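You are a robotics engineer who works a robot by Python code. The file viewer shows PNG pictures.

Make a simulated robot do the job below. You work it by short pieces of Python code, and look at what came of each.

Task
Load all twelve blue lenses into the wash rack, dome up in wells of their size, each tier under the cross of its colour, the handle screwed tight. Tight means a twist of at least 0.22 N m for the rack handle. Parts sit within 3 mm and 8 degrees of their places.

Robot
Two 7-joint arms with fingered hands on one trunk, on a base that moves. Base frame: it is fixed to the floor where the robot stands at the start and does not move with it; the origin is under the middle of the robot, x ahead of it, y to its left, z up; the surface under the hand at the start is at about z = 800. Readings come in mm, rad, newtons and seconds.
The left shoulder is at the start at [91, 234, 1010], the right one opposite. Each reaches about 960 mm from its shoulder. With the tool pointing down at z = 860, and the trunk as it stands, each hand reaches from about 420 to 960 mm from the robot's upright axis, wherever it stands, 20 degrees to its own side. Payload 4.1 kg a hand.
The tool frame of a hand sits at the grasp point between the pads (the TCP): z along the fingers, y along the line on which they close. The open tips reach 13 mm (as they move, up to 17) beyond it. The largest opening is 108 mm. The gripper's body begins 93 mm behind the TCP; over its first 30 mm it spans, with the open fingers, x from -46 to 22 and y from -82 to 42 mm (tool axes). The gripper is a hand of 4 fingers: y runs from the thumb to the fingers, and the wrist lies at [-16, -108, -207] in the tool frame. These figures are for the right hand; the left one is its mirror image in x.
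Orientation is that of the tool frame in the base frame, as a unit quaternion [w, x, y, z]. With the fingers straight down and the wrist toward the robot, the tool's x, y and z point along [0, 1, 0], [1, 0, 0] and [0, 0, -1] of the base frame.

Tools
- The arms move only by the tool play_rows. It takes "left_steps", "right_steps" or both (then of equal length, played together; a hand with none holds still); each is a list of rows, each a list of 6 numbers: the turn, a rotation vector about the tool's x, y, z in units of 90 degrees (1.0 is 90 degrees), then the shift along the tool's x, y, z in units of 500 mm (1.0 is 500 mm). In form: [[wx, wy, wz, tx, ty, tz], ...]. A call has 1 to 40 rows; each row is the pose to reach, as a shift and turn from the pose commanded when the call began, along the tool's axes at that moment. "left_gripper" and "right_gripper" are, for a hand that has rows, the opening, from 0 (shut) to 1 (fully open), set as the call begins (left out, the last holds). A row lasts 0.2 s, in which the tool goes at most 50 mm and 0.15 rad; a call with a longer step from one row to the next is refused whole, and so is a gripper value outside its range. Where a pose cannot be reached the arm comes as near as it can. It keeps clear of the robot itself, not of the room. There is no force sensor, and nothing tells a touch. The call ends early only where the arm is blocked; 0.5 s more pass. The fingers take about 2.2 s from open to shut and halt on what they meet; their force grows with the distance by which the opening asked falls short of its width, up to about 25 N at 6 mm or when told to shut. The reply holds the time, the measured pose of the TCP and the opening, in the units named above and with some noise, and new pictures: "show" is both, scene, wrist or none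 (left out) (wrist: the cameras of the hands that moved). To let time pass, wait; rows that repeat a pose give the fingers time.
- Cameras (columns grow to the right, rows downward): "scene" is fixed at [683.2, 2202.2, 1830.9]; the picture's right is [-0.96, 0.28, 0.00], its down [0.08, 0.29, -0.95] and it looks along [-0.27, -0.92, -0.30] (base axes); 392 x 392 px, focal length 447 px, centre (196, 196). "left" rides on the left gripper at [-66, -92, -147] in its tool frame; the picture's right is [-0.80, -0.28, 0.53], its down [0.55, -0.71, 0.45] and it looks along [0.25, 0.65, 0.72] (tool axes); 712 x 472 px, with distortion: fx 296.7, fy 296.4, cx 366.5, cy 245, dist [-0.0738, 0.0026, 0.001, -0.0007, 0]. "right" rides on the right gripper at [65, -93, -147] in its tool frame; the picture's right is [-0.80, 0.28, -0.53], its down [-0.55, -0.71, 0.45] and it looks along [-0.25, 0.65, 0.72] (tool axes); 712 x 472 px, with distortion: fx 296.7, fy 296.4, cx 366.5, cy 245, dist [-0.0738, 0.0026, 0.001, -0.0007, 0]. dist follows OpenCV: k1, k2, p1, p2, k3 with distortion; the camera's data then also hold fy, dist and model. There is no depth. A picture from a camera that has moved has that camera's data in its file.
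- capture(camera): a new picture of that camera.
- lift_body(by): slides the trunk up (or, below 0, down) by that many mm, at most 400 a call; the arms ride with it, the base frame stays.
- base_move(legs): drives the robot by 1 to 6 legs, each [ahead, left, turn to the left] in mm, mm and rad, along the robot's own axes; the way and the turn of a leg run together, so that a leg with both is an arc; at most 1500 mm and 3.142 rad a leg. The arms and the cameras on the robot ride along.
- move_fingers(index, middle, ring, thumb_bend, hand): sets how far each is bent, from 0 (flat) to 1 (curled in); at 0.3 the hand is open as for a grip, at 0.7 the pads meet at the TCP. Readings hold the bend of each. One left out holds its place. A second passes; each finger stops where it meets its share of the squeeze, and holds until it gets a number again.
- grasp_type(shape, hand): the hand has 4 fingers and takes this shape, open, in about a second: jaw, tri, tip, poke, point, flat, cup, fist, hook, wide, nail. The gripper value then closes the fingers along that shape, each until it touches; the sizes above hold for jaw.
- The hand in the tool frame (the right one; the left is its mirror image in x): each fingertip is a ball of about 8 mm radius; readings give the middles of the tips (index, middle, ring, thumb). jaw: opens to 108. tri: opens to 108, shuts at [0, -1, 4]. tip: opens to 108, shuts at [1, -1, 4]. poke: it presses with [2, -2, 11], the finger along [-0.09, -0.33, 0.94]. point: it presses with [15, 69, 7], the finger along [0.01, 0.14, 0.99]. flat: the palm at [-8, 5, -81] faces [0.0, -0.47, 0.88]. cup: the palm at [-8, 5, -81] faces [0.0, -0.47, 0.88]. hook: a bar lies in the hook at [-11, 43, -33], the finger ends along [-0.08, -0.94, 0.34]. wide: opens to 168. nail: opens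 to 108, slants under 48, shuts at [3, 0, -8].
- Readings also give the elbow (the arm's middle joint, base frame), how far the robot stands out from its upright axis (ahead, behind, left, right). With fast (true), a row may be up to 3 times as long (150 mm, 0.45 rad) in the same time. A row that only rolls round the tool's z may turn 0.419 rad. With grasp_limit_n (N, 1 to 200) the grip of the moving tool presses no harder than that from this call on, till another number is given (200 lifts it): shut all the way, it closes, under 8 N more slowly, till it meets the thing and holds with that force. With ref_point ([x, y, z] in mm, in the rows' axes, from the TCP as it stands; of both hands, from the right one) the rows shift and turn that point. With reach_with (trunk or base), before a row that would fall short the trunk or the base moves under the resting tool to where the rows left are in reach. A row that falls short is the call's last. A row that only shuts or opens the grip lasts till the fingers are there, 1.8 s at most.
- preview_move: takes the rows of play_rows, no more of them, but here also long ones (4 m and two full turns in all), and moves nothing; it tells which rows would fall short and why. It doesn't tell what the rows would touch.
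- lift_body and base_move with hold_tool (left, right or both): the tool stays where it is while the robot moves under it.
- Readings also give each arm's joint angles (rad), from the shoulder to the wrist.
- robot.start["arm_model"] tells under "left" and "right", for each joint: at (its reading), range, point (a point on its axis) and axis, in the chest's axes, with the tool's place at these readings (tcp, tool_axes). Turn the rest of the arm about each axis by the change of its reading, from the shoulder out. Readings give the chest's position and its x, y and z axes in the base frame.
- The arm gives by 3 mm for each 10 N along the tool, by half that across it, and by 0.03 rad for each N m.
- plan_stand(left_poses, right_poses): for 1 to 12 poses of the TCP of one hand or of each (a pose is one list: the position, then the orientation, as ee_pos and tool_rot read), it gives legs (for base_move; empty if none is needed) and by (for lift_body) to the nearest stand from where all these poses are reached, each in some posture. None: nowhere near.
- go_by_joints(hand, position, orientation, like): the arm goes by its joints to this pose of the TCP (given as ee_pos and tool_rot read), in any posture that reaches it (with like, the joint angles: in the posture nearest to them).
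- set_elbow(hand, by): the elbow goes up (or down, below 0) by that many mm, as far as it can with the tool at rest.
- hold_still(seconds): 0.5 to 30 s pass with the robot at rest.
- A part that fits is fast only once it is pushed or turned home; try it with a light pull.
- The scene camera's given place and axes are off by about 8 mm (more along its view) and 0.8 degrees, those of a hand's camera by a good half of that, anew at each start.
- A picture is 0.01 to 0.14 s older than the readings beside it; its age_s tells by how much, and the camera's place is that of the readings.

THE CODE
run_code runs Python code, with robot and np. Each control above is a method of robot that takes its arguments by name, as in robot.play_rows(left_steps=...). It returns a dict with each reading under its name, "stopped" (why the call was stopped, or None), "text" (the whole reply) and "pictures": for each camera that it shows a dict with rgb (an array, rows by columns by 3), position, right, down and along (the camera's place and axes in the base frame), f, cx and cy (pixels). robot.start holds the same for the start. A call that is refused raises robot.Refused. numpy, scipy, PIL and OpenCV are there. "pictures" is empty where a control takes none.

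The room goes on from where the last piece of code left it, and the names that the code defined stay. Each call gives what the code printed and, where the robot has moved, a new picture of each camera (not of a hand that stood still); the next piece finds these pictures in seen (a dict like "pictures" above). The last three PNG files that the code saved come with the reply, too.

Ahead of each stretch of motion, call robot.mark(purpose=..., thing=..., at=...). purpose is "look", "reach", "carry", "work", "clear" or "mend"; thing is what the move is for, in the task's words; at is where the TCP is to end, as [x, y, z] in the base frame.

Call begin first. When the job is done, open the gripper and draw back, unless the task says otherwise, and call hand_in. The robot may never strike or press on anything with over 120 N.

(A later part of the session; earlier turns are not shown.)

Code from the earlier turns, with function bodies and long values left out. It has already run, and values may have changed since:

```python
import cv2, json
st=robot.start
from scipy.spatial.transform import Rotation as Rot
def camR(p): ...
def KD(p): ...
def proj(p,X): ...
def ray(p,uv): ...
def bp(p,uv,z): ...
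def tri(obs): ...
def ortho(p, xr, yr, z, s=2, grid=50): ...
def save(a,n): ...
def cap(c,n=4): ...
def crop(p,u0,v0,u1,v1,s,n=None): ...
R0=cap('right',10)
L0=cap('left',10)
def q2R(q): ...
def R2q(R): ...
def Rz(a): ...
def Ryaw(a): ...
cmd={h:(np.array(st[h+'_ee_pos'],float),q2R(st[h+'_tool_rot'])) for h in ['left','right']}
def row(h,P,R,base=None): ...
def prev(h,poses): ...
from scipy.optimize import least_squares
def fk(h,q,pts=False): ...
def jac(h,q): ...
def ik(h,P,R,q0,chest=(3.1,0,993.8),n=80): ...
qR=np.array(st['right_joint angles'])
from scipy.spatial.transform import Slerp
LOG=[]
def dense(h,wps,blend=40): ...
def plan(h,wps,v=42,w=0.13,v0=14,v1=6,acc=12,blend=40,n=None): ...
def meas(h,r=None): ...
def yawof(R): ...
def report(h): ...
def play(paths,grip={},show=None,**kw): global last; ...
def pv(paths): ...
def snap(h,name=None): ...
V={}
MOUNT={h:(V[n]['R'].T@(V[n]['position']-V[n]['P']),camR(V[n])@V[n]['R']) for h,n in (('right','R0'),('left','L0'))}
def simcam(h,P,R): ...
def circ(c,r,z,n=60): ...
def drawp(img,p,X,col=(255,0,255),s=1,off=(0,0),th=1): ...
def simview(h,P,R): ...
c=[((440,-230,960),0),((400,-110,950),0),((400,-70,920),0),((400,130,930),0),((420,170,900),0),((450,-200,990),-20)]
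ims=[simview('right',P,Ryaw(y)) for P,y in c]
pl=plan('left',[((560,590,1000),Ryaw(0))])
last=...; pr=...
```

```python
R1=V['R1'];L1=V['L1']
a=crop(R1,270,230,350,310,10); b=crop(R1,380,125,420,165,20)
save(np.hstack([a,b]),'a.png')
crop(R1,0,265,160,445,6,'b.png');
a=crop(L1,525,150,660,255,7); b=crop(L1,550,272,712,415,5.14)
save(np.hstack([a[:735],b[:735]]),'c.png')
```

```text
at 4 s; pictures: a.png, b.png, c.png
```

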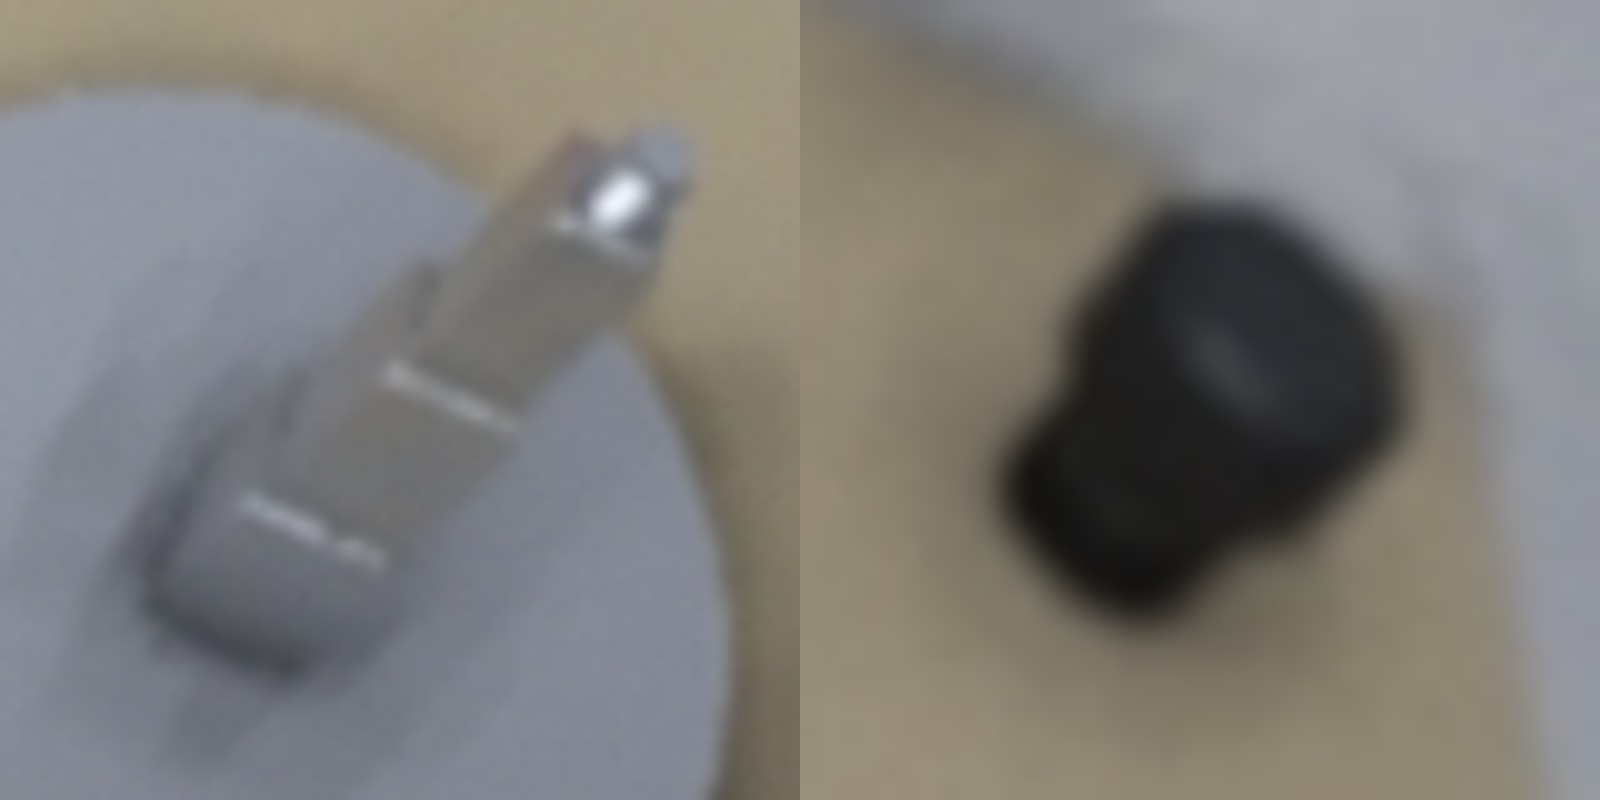

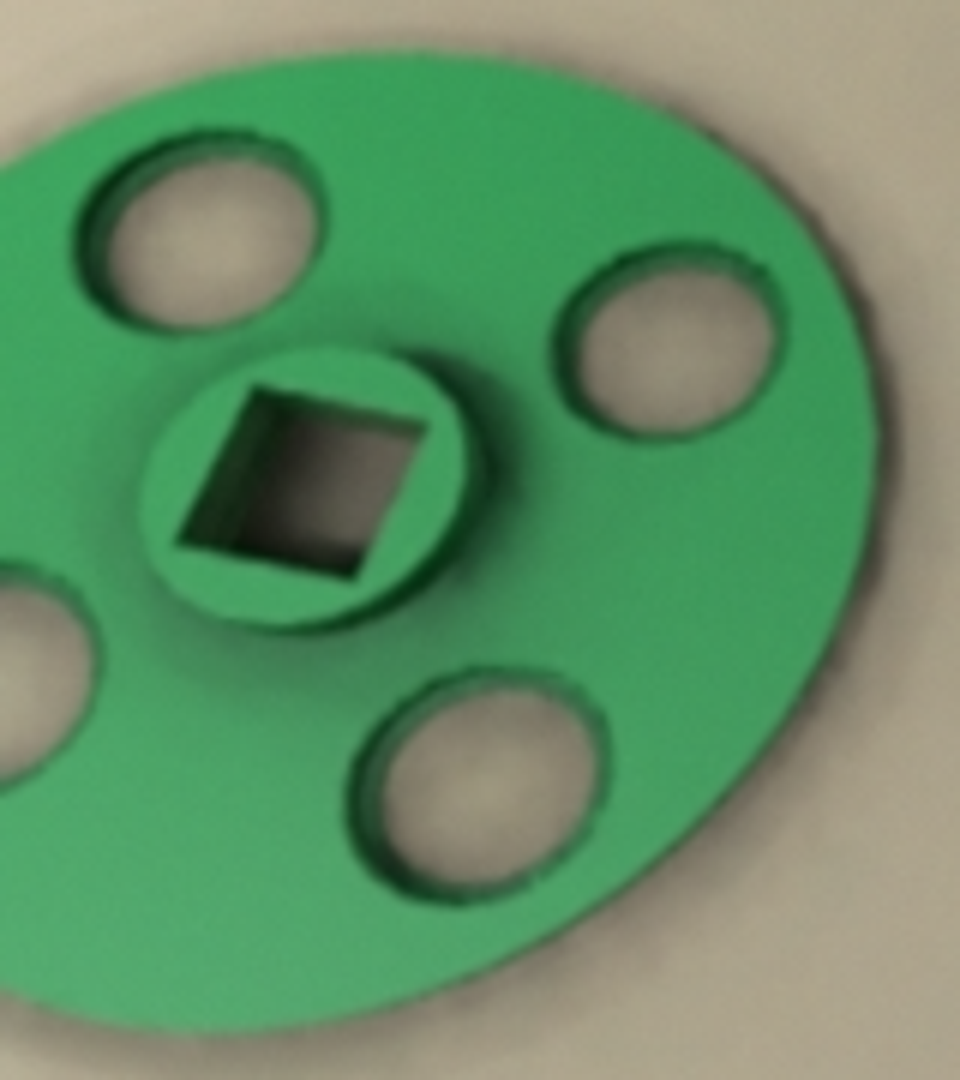

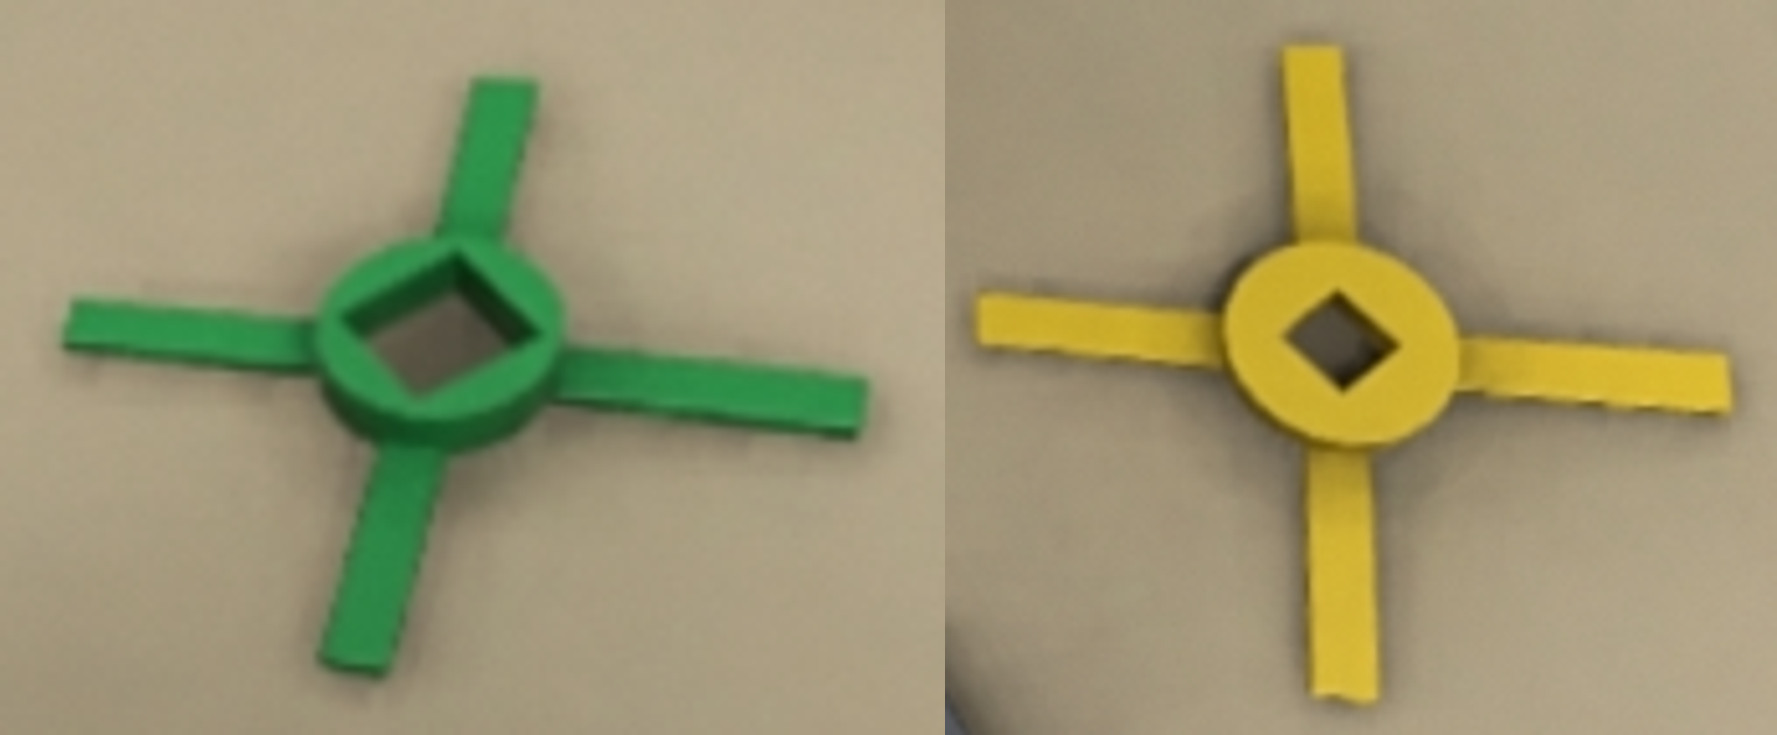

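```python
robot.mark(purpose='reach',thing='blue lens',at=[410,-65,915])
p=plan('right',[((410,-65,915),Ryaw(-5))])
if pv({'right':p}):
    play({'right':p}); snap('right','R2')
    robot.mark(purpose='reach',thing='blue lens',at=[405,135,905])
    p=plan('right',[((405,135,905),Ryaw(10))])
    if pv({'right':p}):
        play({'right':p}); snap('right','R3')
crop(V['R2'],0,0,712,472,2,'a.png');crop(V['R3'],0,0,712,472,2,'b.png');
```

```text
7 rows OK
right t 6.2 pos [410.3 -63.2 913.9] yaw -5.1 err [ 0.3  1.8 -1.1] rot(mrad) [ 1. -4. -2.] grip 42.6 nail q [ 1.81  0.88 -1.15  2.34 -1.72  1.75 -1.23]
{"right joints allow a turn about the tool's z of": [5.061, -1.222]}
8 rows OK
right t 8.3 pos [403.4 135.2 905.4] yaw 10.1 err [-1.6  0.2  0.4] rot(mrad) [-6.  2.  2.] grip 42.7 nail q [ 1.92  0.39 -1.19  1.96 -1.83  1.66 -1.36]
{"right joints allow a turn about the tool's z of": [5.934, -1.222]}
at 8 s; pictures: scene, right, a.png, b.png
```

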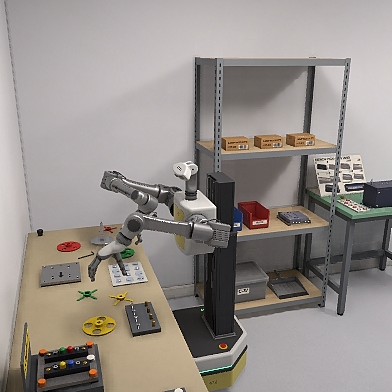

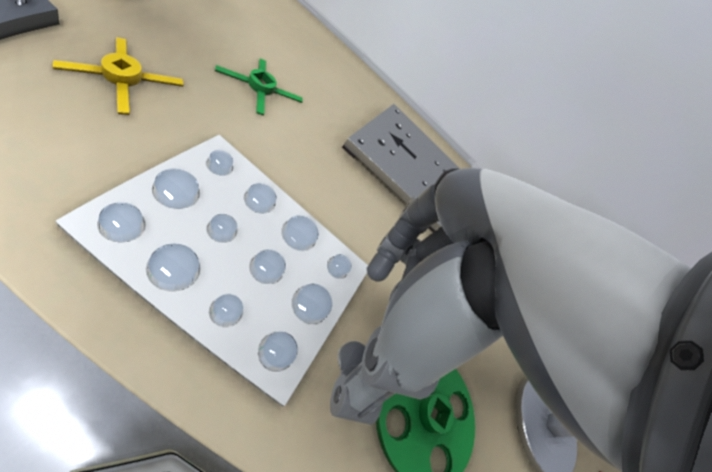

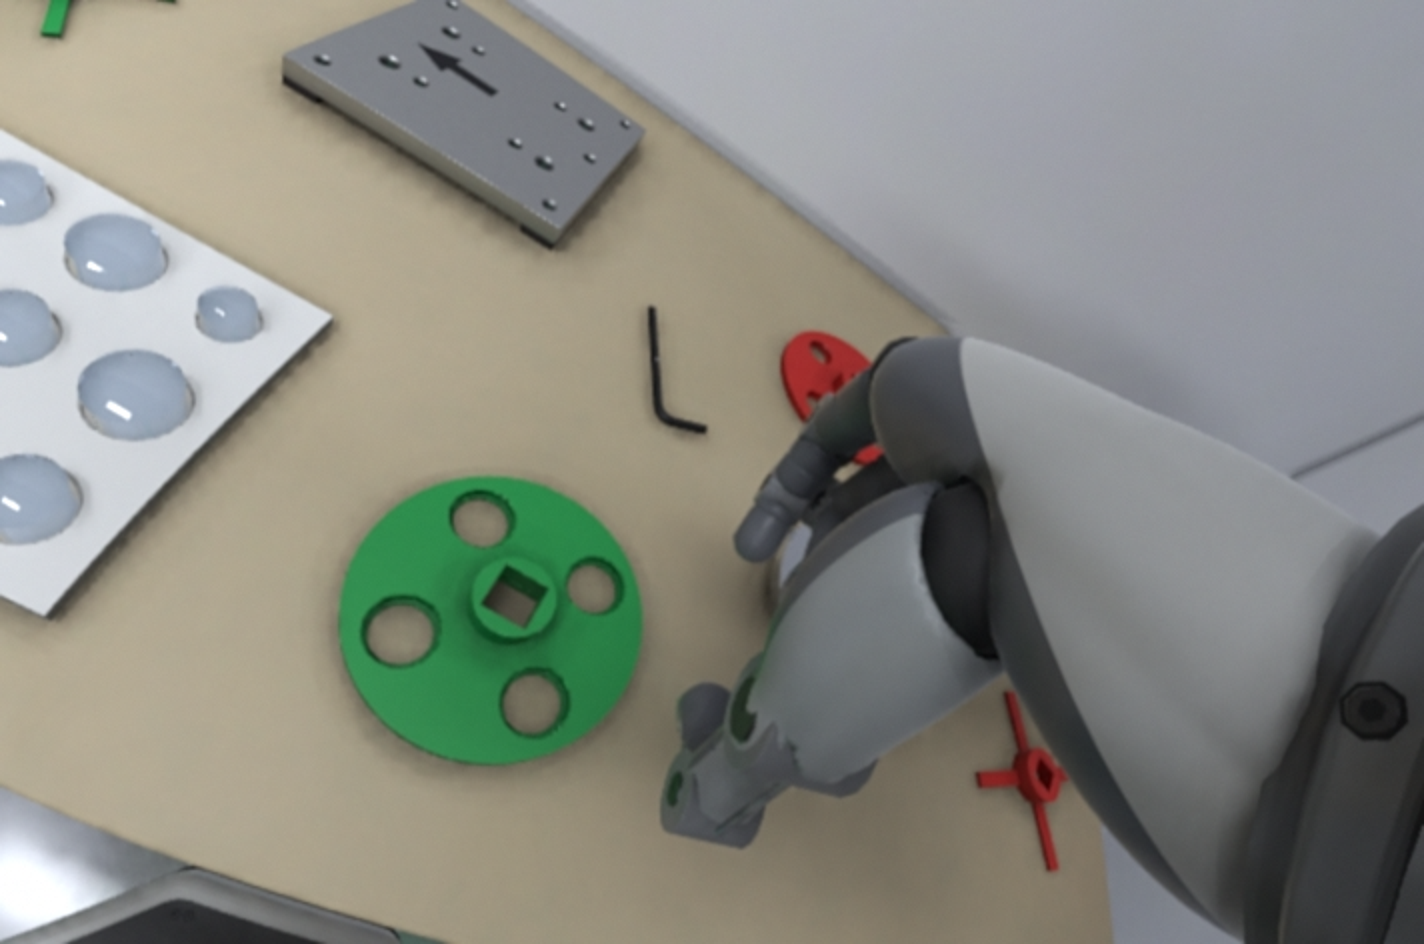

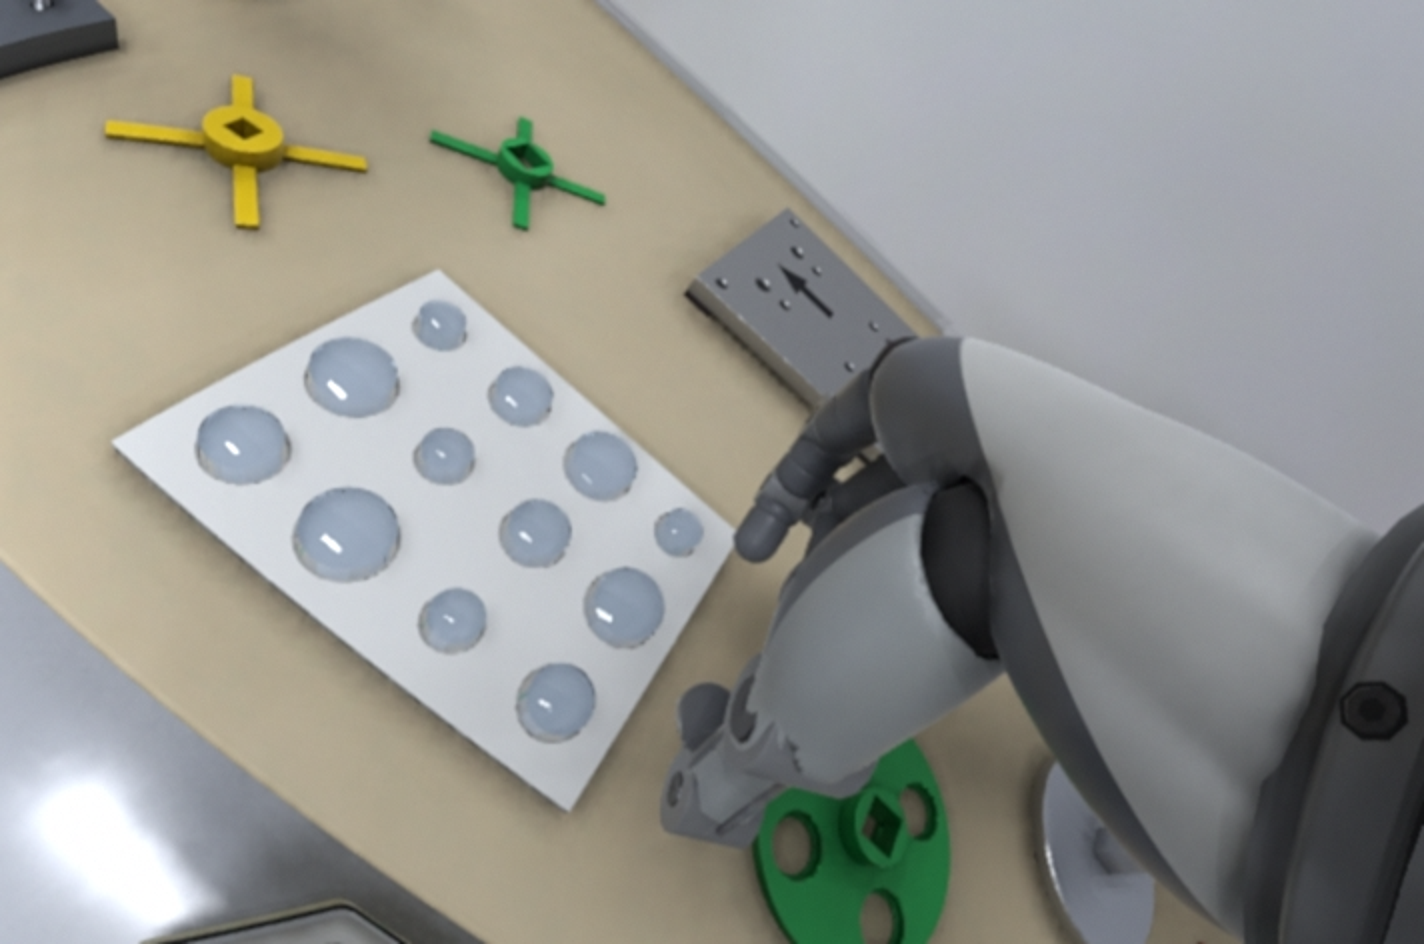

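```python
R2=V['R2'];R3=V['R3']
def T2(*a): 
    X,e=tri([(V[n],np.array(uv,float)) for n,uv in a]); print(np.round(X,1),e); return X
h=lambda u,v,s=2,o=(0,0):((u+0.5)/s-0.5+o[0],(v+0.5)/s-0.5+o[1])
print('tray')
T2(('R2',h(333,317)),('R3',h(737,535)),('L0',h(1118,90,6,(430,340))))
T2(('R2',h(46,616)),('R3',h(569,810)))
T2(('R3',h(440,269)),('L0',h(72,603,6,(430,340))))
print('green sq')
T2(('R1',h(252,384,6,(0,265))),('R2',h(506,565)))
T2(('R1',h(430,425,6,(0,265))),('R2',h(547,589)))
T2(('R1',h(356,582,6,(0,265))),('R2',h(524,628)))
T2(('R1',h(174,543,6,(0,265))),('R2',h(481,602)))
print('green wells')
T2(('R1',h(200,232,6,(0,265))),('R2',h(482,518)))
T2(('R1',h(670,340,6,(0,265))),('R2',h(594,585)),('R3',h(917,812)))
T2(('R1',h(480,787,6,(0,265))),('R2',h(534,702)),('R3',h(881,920)))
print('post')
T2(('R0',h(610,388,6,(150,335))),('R1',h(660,150,10,(270,230))))
T2(('R0',h(425,425,6,(150,335))),('R1',h(240,500,10,(270,230))))
T2(('R0',h(500,495,6,(150,335))),('R1',h(388,560,10,(270,230))))
T2(('R0',h(478,415,6,(150,335))),('R1',h(385,370,10,(270,230))))
T2(('R0',h(540,472,6,(150,335))),('R1',h(515,428,10,(270,230))))
T2(('R0',h(538,403,6,(150,335))),('R1',h(555,222,10,(270,230))))
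T2(('R0',h(585,450,6,(150,335))),('R1',h(650,260,10,(270,230))))
print('plate holes')
T2(('R0',h(192,348)),('R1',(60,100)),('R2',h(549,204)),('L0',h(1117,457)))
T2(('R0',h(211,298)),('R1',(57,73.5)),('R2',h(544,162)),('R3',h(850,366)),('L0',h(1053,437)))
T2(('R0',h(66,203)),('R2',h(389,61)),('R3',h(763,284)),('L0',h(912,525)),('L1',(661,81)))
print('crosses')
T2(('R3',h(243,128)),('L1',h(1340-945,340,5.14,(550,272))))
T2(('R3',h(526,158)),('L1',h(440,325,7,(525,150))),('L0',h(1262-900,460,10,(345,318))))
T2(('L1',(406,331)),('L0',h(313,517,10,(225,395))))
T2(('R0',h(566,531)),('R1',(288.5,159.5)))
save(ortho(R3,(340,540),(100,350),812,5,25),'a.png')
crop(R2,0,70,180,290,5,'b.png');
```

```text
tray
[519.2 120.  799.1] [array([5.3, 0.3]), array([ 0.4, -0.7]), array([-0.9,  4.6])]
[351.1 118.6 806.4] [array([ 0.6, -1. ]), array([-0.4,  0.9])]
[520.8 338.2 795.6] [array([1.6, 1.4]), array([-1.4,  1.2])]
green sq
[432.5  -3.2 821.2] [array([0.4, 0.9]), array([-0.1, -0.9])]
[431.3 -23.2 819.6] [array([0.2, 0.5]), array([-0. , -0.5])]
[411.3 -21.5 819.9] [array([0. , 0.2]), array([-0. , -0.2])]
[412.8  -1.6 821.9] [array([0. , 0.2]), array([-0. , -0.2])]
green wells
[454.   14.9 806.7] [array([0.2, 0.4]), array([-0. , -0.4])]
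[448.9 -44.2 807.8] [array([-0.2,  0.6]), array([ 0.5, -0.6]), array([-0.2,  0.1])]
[390.  -39.4 807.6] [array([-0. , -0.4]), array([ 0.3, -1. ]), array([-0.3,  1.4])]
post
[ 514.6 -205.4  914.8] [array([-1.4, -2.2]), array([1.9, 1.4])]
[ 507.2 -194.1  839.1] [array([-1.1, -1.8]), array([1.7, 1.2])]
[ 502.4 -210.5  841.7] [array([-1.3, -2.1]), array([1.9, 1.3])]
[ 508.7 -196.7  872.6] [array([-1.2, -2. ]), array([1.8, 1.3])]
[ 504.9 -209.6  874.3] [array([-0.9, -1.6]), array([1.4, 1. ])]
[ 509.9 -199.   906. ] [array([-1.2, -1.9]), array([1.7, 1.2])]
[ 506.8 -207.6  908.7] [array([-1.2, -2. ]), array([1.8, 1.3])]
plate holes
[666.   79.1 818.4] [array([ 0.8, -1.6]), array([ 3.2, -1.3]), array([ 1.7, -0.9]), array([0.9, 5.7])]
[709.5 105.9 812.3] [array([ 1.1, -3.4]), array([ 1.2, -1.8]), array([-1.6, -1.7]), array([5.5, 7.6]), array([-5.7,  7.1])]
[704.1 211.1 818.6] [array([ 3., -2.]), array([ 3.1, -1.6]), array([ 1.2, -0.3]), array([0.3, 4.6]), array([1.1, 3.1])]
crosses
[494.7 446.9 810.6] [array([ 5. , -0.4]), array([1. , 5.2])]
[636.2 376.3 809.3] [array([ 4.7, -0.2]), array([-0.6,  3.6]), array([-0.3,  1.6])]
[608.2 631.4 819. ] [array([-0.1, -0.2]), array([0.1, 0.1])]
[ 698.8 -176.2  815.6] [array([-0.9, -1.3]), array([1.3, 1.1])]
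at 8 s; pictures: a.png, b.png
```

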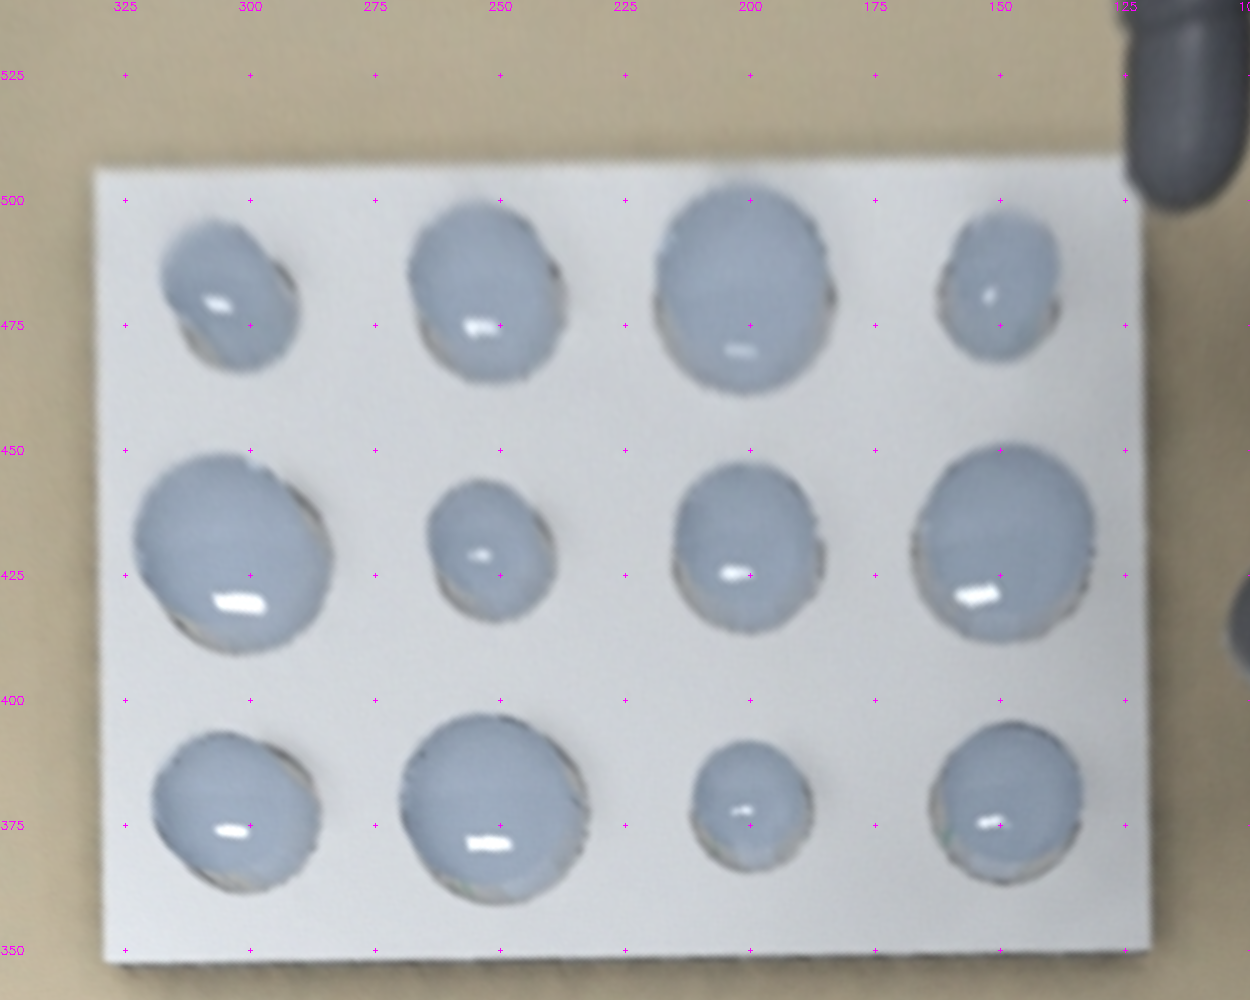

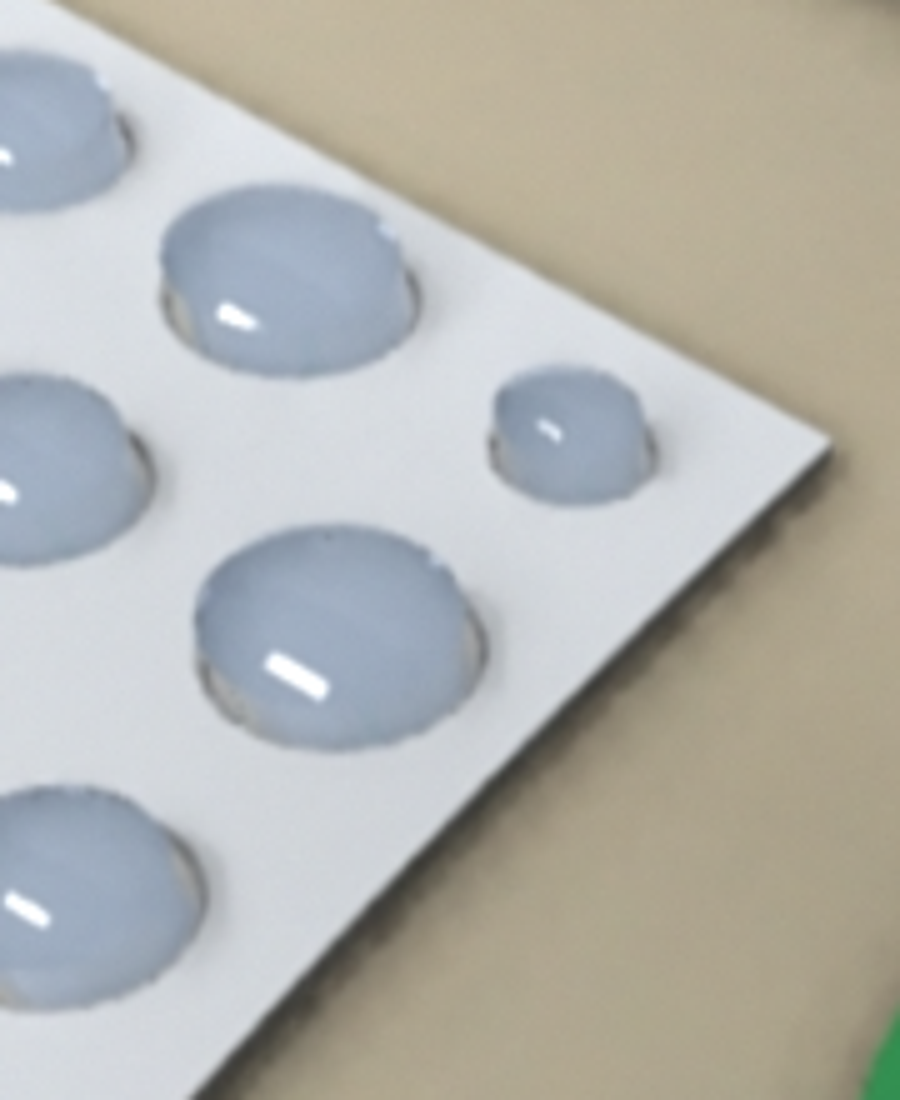

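```python
hp=lambda u,v,s=2,o=(0,0):((u+0.5)/s-0.5+o[0],(v+0.5)/s-0.5+o[1])
PTS={
't1':[('R2',hp(333,317)),('R3',hp(737,535)),('L0',hp(1118,90,6,(430,340)))],
't2':[('R2',hp(46,616)),('R3',hp(569,810))],
't3':[('R3',hp(440,269)),('L0',hp(72,603,6,(430,340)))],
'g1':[('R1',hp(252,384,6,(0,265))),('R2',hp(506,565))],
'g2':[('R1',hp(430,425,6,(0,265))),('R2',hp(547,589))],
'g3':[('R1',hp(356,582,6,(0,265))),('R2',hp(524,628))],
'g4':[('R1',hp(174,543,6,(0,265))),('R2',hp(481,602))],
'w1':[('R1',hp(200,232,6,(0,265))),('R2',hp(482,518))],
'w2':[('R1',hp(670,340,6,(0,265))),('R2',hp(594,585)),('R3',hp(917,812))],
'w3':[('R1',hp(480,787,6,(0,265))),('R2',hp(534,702)),('R3',hp(881,920))],
'p0':[('R0',hp(610,388,6,(150,335))),('R1',hp(660,150,10,(270,230)))],
'p1':[('R0',hp(425,425,6,(150,335))),('R1',hp(240,500,10,(270,230)))],
'p2':[('R0',hp(500,495,6,(150,335))),('R1',hp(388,560,10,(270,230)))],
'p3':[('R0',hp(478,415,6,(150,335))),('R1',hp(385,370,10,(270,230)))],
'p4':[('R0',hp(540,472,6,(150,335))),('R1',hp(515,428,10,(270,230)))],
'p5':[('R0',hp(538,403,6,(150,335))),('R1',hp(555,222,10,(270,230)))],
'p6':[('R0',hp(585,450,6,(150,335))),('R1',hp(650,260,10,(270,230)))],
'h1':[('R0',hp(192,348)),('R1',(60,100)),('R2',hp(549,204)),('L0',hp(1117,457))],
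'h2':[('R0',hp(211,298)),('R1',(57,73.5)),('R2',hp(544,162)),('L0',hp(1053,437))],
'h3':[('R0',hp(66,203)),('R2',hp(389,61)),('R3',hp(763,284)),('L0',hp(912,525)),('L1',(661,81))],
'h4':[('R0',hp(354,239)),('R1',(119,33)),('R2',hp(625,124)),('L0',hp(987,329))],
'h5':[('R2',hp(322,59)),('R3',hp(722,283)),('L0',hp(912,582)),('L1',(674,103))],
'h6':[('R0',hp(183,123)),('R2',hp(453,4)),('R3',hp(794,222)),('L0',hp(827,439)),('L1',(579.5,59))],
'yc':[('R3',hp(243,128)),('L1',hp(1340-945,340,5.14,(550,272)))],
'gc':[('R3',hp(526,158)),('L1',hp(440,325,7,(525,150))),('L0',hp(1262-900,460,10,(345,318)))],
'yt':[('L1',(406,331)),('L0',hp(313,517,10,(225,395)))],
'rt':[('R0',hp(566,531)),('R1',(288.5,159.5))],
}
CAL={'left':np.zeros(6),'right':np.zeros(6)}
def corr(p,cal=None,dv=None):
    cal=CAL[p['hand']] if cal is None else cal
    C=camR(p); U,_,Wt=np.linalg.svd(C); C=U@Wt
    pos=p['position']+C.T@cal[:3]; C=cv2.Rodrigues(cal[3:6]*1e-3)[0]@C
    if dv is not None:
        dR=cv2.Rodrigues(dv[3:]*1e-3)[0]; pos=p['P']+dR@(pos-p['P'])+dv[:3]; C=C@dR.T
    q=dict(p); q['position']=pos; q['right'],q['down'],q['along']=C; return q
names=list(V); keys=list(PTS)
X0=np.array([tri([(V[n],np.array(uv)) for n,uv in PTS[k]])[0] for k in keys])
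def res(x):
    cal={'right':x[:6],'left':x[6:12]}; dv=x[12:12+6*len(names)].reshape(-1,6); X=x[12+6*len(names):].reshape(-1,3)
    cs={n:corr(V[n],cal[V[n]['hand']],dv[i]) for i,n in enumerate(names)}
    r=[(proj(cs[n],X[j])[0]-uv)/0.4 for j,k in enumerate(keys) for n,uv in PTS[k]]
    return np.r_[np.concatenate(r),x[:12]/np.tile([3,3,3,6,6,6],2),(dv/[0.3,0.3,0.3,1,1,1]).ravel()]
s=least_squares(res,np.r_[np.zeros(12+6*len(names)),X0.ravel()],loss='soft_l1')
cov=np.linalg.inv(s.jac.T@s.jac)
print(s.cost,np.round(s.x[:12],1),np.round(np.sqrt(np.diag(cov))[:12],1)); print(np.round(s.x[12:12+6*len(names)].reshape(-1,6),1),names)
XP=dict(zip(keys,s.x[12+6*len(names):].reshape(-1,3)))
for k in keys: print(k,np.round(XP[k],1))
print(np.round(s.fun[:-12-6*len(names)]*0.4,1))
CAL={'right':s.x[:6].copy(),'left':s.x[6:12].copy()}
DV={n:s.x[12+6*i:18+6*i].copy() for i,n in enumerate(names)}
```

```text
23.2813915412404 [ 3.  -2.5  4.  -4.  -3.4 -9.2 -2.3  1.6  1.  -1.4 -0.7  1.1] [2.  2.1 2.3 4.3 2.  1.7 2.6 2.2 2.5 3.3 4.3 2.2]
[[ 0.   0.1 -0.2 -0.8  0.3  0.1]
 [-0.  -0.  -0.1  0.1  0.2 -0.6]
 [-0.1 -0.1  0.1  0.4 -0.3 -0.2]
 [ 0.   0.1  0.1 -0.1 -0.2  0.5]
 [ 0.1 -0.   0.1  0.2 -0.6  0.5]
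 [-0.1 -0.  -0.  -0.   0.3 -0.5]] ['R0', 'L0', 'R1', 'L1', 'R2', 'R3']
t1 [522.3 119.8 803.3]
t2 [358.7 118.2 804. ]
t3 [521.1 334.2 806.7]
g1 [440.7  -5.6 819. ]
g2 [439.3 -26.  817.2]
g3 [419.1 -24.1 817.3]
g4 [420.8  -4.  819.3]
w1 [462.7  12.5 804.4]
w2 [457.2 -47.3 804.5]
w3 [397.2 -42.1 803.9]
p0 [ 520.4 -207.8  916.3]
p1 [ 513.6 -196.3  841. ]
p2 [ 508.7 -212.5  843.7]
p3 [ 514.9 -198.9  874.3]
p4 [ 510.9 -211.7  876. ]
p5 [ 515.8 -201.4  907.5]
p6 [ 512.7 -209.8  910.1]
h1 [673.5  77.2 818.8]
h2 [710.7  97.9 819.2]
h3 [710.1 210.  819.7]
h4 [824.   77.  820.1]
h5 [673.  230.3 819.6]
h6 [823.9 230.6 820.3]
yc [499.2 447.7 812.7]
gc [638.2 376.7 811.8]
yt [609.1 634.3 817.6]
rt [ 703.6 -179.3  820.6]
[ 0.1  0.3  0.3 -0.4 -0.1  0.4  0.1 -0.2 -0.1  0.2 -0.  -0.   0.1 -0.
  0.1  0.4 -0.  -0.6  0.   0.1 -0.  -0.1 -0.1 -0.2  0.   0.2 -0.1 -0.2
  0.   0.2 -0.  -0.   0.   0.  -0.1  0.4  0.2  0.  -0.  -0.9 -0.  -0.3
  0.  -0.1 -0.1  0.7 -0.1 -0.2  0.2  0.1 -0.1 -0.1  0.1  0.1 -0.2 -0.3
  0.3  0.2 -0.1 -0.1  0.1  0.1  0.2  0.3 -0.3 -0.2  0.1  0.1 -0.1 -0.1
  0.   0.  -0.  -0.  -0.   0.2  0.  -0.3 -0.1  0.1  0.   0.  -0.2  0.1
  0.1 -0.2  0.   0.1 -0.1 -0.   0.   0.1 -0.1 -0.2 -0.2  0.1  0.3  0.2
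 -0.2 -0.5  0.5  0.1 -0.4 -0.   0.3 -0.1  0.   0.3 -0.1 -0.  -0.4 -0.
  0.2 -0.3  0.  -0.  -0.1  0.2 -0.5 -0.2  0.3  0.3  0.2 -0.4 -0.2  0.
  0.  -0.   0.   0.   0.3  0.   0.2  0.7 -0.5 -0.2 -0.1 -0.1  0.1  0.1
 -0.2 -0.3  0.2  0.2]
at 8 s; pictures: none, as the robot has not moved
```

```python
def sph(p,c,r,n=60):
    d=c-p['position']; D=np.linalg.norm(d); d=d/D
    a=np.cross(d,[0,0,1.]); a/=np.linalg.norm(a); b=np.cross(d,a)
    t=np.linspace(0,2*np.pi,n); rr=r*np.sqrt(1-(r/D)**2)
    return c-d*r*r/D+rr*(np.outer(np.cos(t),a)+np.outer(np.sin(t),b))
def tipview(n,box,s=8,r=8):
    p=V[n]; img=crop(p,*box,s).copy(); img=np.clip(img*1.5,0,255).astype(np.uint8)
    for q,col in ((p,(255,0,0)),(corr(p,dv=DV.get(n)),(0,255,0))):
        for t in p['tips']:
            drawp(img,q,sph(q,p['P']+p['R']@t,r),col,s,box[:2])
    return img
a=tipview('R1',(320,230,420,430),6); b=tipview('R0',(310,200,440,460),4.62)
save(np.hstack([a[:1200],b[:1200]]),'a.png')
save(tipview('L0',(290,200,430,450),5),'b.png')
```

```text
at 8 s; pictures: a.png, b.png
```

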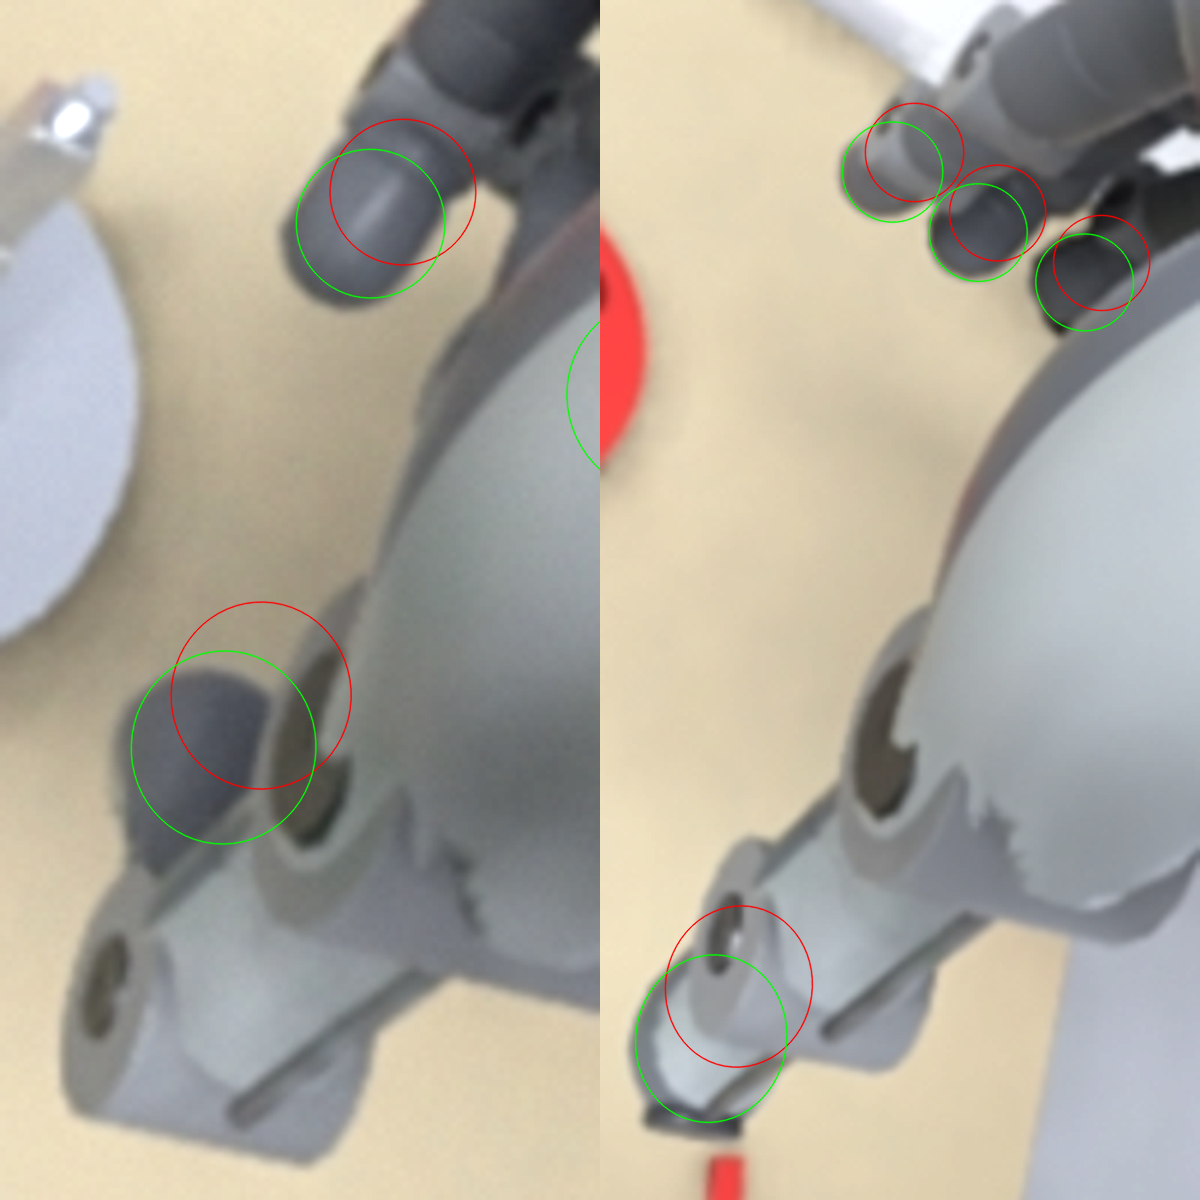

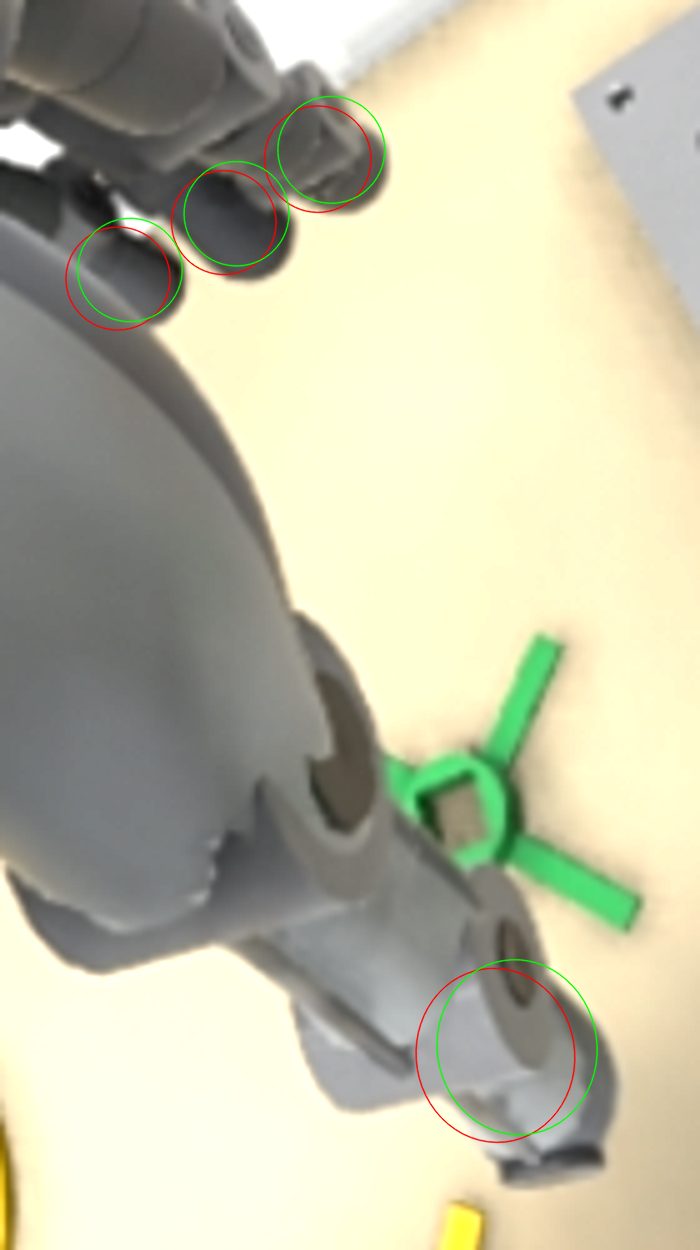

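```python
from scipy.ndimage import map_coordinates, gaussian_filter, gaussian_filter1d
def c_circ(cx,cy,r,z,wall,out=1,n=48):
    a=(np.arange(n)+.5)/n*2*np.pi; c,s=np.cos(a),np.sin(a); o=np.zeros(n)
    return np.c_[cx+r*c,cy+r*s,o+z, -s,c,o, out*c,out*s,o, o+wall]
def c_seg(A,B,z,wall,nrm,n=8,m=0.12):
    t=np.linspace(m,1-m,n)[:,None]; A=np.array(A,float);B=np.array(B,float); d=(B-A)/np.linalg.norm(B-A); o=np.zeros(n)
    return np.c_[A+(B-A)*t,o+z, o+d[0],o+d[1],o, o+nrm[0],o+nrm[1],o, o+wall]
def c_rect(a,b,z,wall,out=1,n=8,m=0.15):
    return np.vstack([c_seg((a,-b),(a,b),z,wall,(out,0),n,m),c_seg((-a,-b),(-a,b),z,wall,(-out,0),n,m),c_seg((-a,b),(a,b),z,wall,(0,out),n,m),c_seg((-a,-b),(a,-b),z,wall,(0,-out),n,m)])
def m_tier(G,n):
    cs=[c_circ(0,0,G['tR'],G['tT'],G['tT'],1,90),c_circ(0,0,G['hR'],G['hZ'],G['hZ']-G['tT'],1,32),c_rect(G[n+'a'],G[n+'a'],G['hZ'],G['hZ'],-1,6,.2)]
    for k in range(4):
        a=np.pi/4+k*np.pi/2; cs.append(c_circ(G[n+'p']*np.cos(a),G[n+'p']*np.sin(a),G[n+'w'],G['tT'],3,-1,28))
    return np.vstack(cs)
def m_cross(G,n):
    cs=[c_circ(0,0,G['cR'],G['cZ'],G['cZ'],1,32),c_rect(G[n[0]+'ta'],G[n[0]+'ta'],G['cZ'],G['cZ'],-1,6,.2)]
    for k in range(4):
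        a=np.pi/4+k*np.pi/2; d=np.array([np.cos(a),np.sin(a)]); e=np.array([-d[1],d[0]]); L=G[n+'L'];w=G['cW']
        for sg in (1,-1): cs.append(c_seg(d*24+e*w*sg,d*L+e*w*sg,G['cT'],G['cT'],e*sg,8,.08))
        cs.append(c_seg(d*L+e*w,d*L-e*w,G['cT'],G['cT'],d,3,.35))
    return np.vstack(cs)
def m_box(G,n): return c_rect(G[n+'a'],G[n+'b'],G[n+'h'],G[n+'h'] if n=='tr' else 12,1,40,.03)
def m_foot(G,n): return c_circ(0,0,G['fR'],G['fT'],G['fT'],1,90)
MOD={'gt':m_tier,'rt':m_tier,'yt':m_tier,'gc':m_cross,'rc':m_cross,'yc':m_cross,'tr':m_box,'pl':m_box,'ft':m_foot}
def posed(G,n):
    M=MOD[n](G,n); R=cv2.Rodrigues(np.radians([G.get(n+'_rx',0.),G.get(n+'_ry',0.),0.]))[0]@Rz(G[n+'_t'])
    return M[:,:3]@R.T+[G[n+'_x'],G[n+'_y'],G.get(n+'_z',G['ZT'])],M[:,3:6]@R.T,M[:,6:9]@R.T,M[:,9],R[:,2]
def handmask(p):
    m=np.zeros((472,712),np.uint8)
    if p['hand']=='right':
        poly=[(712,245),(690,260),(485,165),(450,165),(430,185),(395,200),(358,232),(362,280),(383,290),(378,320),(335,345),(312,425),(325,450),(345,450),(385,425),(390,402),(435,405),(445,378),(498,345),(560,420),(610,472),(712,472)]
    else:
        poly=[(0,225),(50,250),(245,160),(280,160),(300,180),(345,195),(372,232),(345,262),(330,270),(352,320),(375,360),(405,385),(418,425),(405,440),(385,438),(380,425),(350,425),(340,395),(300,395),(285,372),(235,335),(120,455),(115,472),(0,472)]
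    cv2.fillPoly(m,[np.array(poly,np.int32)],1); return m
def edges(G,n,p,q,rng=3.,mask=None,thin=(0.5,3.0),gmin=6):
    X,T,N,W,up=posed(G,n); uv=proj(q,X); t=proj(q,X+T*0.1)-uv; t/=np.linalg.norm(t,axis=1)[:,None]+1e-12
    nn=np.c_[-t[:,1],t[:,0]]; sg=np.sign(np.sum((proj(q,X+N*0.1)-uv)*nn,1)); nn*=sg[:,None]
    wv=np.sum((proj(q,X-W[:,None]*up)-uv)*nn,1)
    ok=(uv[:,0]>5)&(uv[:,0]<706)&(uv[:,1]>5)&(uv[:,1]<466)&~((wv>thin[0])&(wv<thin[1]))
    m=handmask(p) if mask is None else mask
    ii=np.where(ok)[0]; ii=ii[m[uv[ii,1].astype(int),uv[ii,0].astype(int)]==0]
    if len(ii)<4: return None
    s=np.arange(-rng-2,rng+2.01,0.25); S=uv[ii,None,:]+s[None,:,None]*nn[ii,None,:]
    img=p['rgb'].astype(float)
    pr=np.stack([np.mean([map_coordinates(img[:,:,c],[S[...,1]+o*t[ii,1,None],S[...,0]+o*t[ii,0,None]],order=1,mode='nearest') for o in(-.7,0,.7)],0) for c in range(3)],-1)
    g=np.linalg.norm(gaussian_filter1d(pr,2.5,axis=1,order=1),axis=2)*4
    gw=g*(np.abs(s)<=rng)*np.exp(-0.5*(s/(rng*1.2))**2); k=np.clip(gw.argmax(1),2,len(s)-3); r=np.arange(len(ii))
    for _ in range(4):
        k=np.clip(k+(g[r,k+1]>g[r,k]).astype(int)-(g[r,k-1]>g[r,k]).astype(int),2,len(s)-3)
    a,b,c=g[r,k-1],g[r,k],g[r,k+1]; d=s[k]+0.25*np.clip(0.5*(a-c)/(a-2*b+c-1e-9),-1,1)
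    ins=pr[r,np.clip(k-7,0,len(s)-1)]; good=(b>gmin)&(np.abs(d)<rng)
    ch=ins/(ins.sum(1)[:,None]+1)
    if n[0]=='g': good&=ch[:,1]>0.42
    if n[0]=='r': good&=ch[:,0]>0.5
    if n[0]=='y': good&=ch[:,2]<0.22
    if good.sum()<4: return None
    return ii[good],(uv[ii]+d[:,None]*nn[ii])[good],nn[ii][good]
def overlay(G,objs,q,box=(0,0,712,472),s=2,E=None):
    img=crop(q,*box,s).copy()
    for n in objs:
        uv=(proj(q,posed(G,n)[0])-box[:2]+0.5)*s-0.5
        for u in uv:
            if abs(u).max()<5000: cv2.circle(img,tuple(np.round(u*16).astype(int)),16,(255,0,255) if n[0]!='r' else (0,255,255),-1,cv2.LINE_AA,4)
    return img
def cv_(n): return corr(V[n],dv=DV.get(n))
G=dict(ZT=798.5,tR=65.,tT=6.,hR=17.5,hZ=20.,gta=10.3,rta=7.8,yta=5.7,gtp=42.5,rtp=42.5,ytp=42.5,gtw=14.5,rtw=12.,ytw=17.5,
 cR=17.5,cZ=12.,cW=4.,cT=3.,gcL=60.,rcL=60.,ycL=60.,tra=81.5,trb=108.,trh=6.,pla=90.,plb=90.,plh=21.,fR=65.,fT=8.,
 gt_x=430.,gt_y=-15.,gt_t=-4.5,rt_x=703.6,rt_y=-179.3,rt_t=-4.,yt_x=609.1,yt_y=634.3,yt_t=30.,gc_x=638.2,gc_y=376.7,gc_t=-6.,yc_x=499.2,yc_y=447.7,yc_t=13.,
 tr_x=440.,tr_y=226.,tr_t=0.3,pl_x=748.5,pl_y=154.,pl_t=0.,ft_x=520.,ft_y=-208.,ft_t=-16.,rc_x=470.,rc_y=-380.,rc_t=-25.)
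print(bp(cv_('R2'),[hp(1046,774)],810.5),bp(cv_('R2'),[hp(1010,693),hp(1054,868),hp(978,780)],801.5))
print(bp(cv_('L1'),[(406,300.5),(443,326),(415.5,369),(381,340)],804.5))
print(bp(cv_('L1'),[(597,161.5),(648,207),(575.5,245),(534.5,196)],801.5))
print(bp(cv_('L1'),[(621.5,281),(702.5,346),(627.5,408),(556.5,334)],801.5))
OB=['gt','rt','yt','gc','yc','rc','tr','pl','ft']
save(np.vstack([overlay(G,OB,cv_('R1')),overlay(G,OB,cv_('R3'))]),'a.png');save(np.vstack([overlay(G,OB,cv_('L1')),overlay(G,OB,cv_('R2'))]),'b.png')
```

```text
[[ 468.71050581 -379.22337747  810.5       ]] [[ 521.35035493 -358.55547478  801.5       ]
 [ 413.68604253 -392.86637593  801.5       ]
 [ 449.14901219 -319.35056658  801.5       ]]
[[651.71829568 622.265013   804.5       ]
 [596.98536152 593.26948676 804.5       ]
 [567.74228597 645.57250626 804.5       ]
 [620.93186777 675.05321266 804.5       ]]
[[676.24397466 331.96536924 801.5       ]
 [595.29555137 338.89984997 801.5       ]
 [601.8584756  420.68982362 801.5       ]
 [683.63899326 413.44667492 801.5       ]]
[[545.77315157 412.97663577 801.5       ]
 [465.39504005 400.1311859  801.5       ]
 [451.97331043 481.45764925 801.5       ]
 [532.4228179  493.96331749 801.5       ]]
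at 8 s; pictures: a.png, b.png
```

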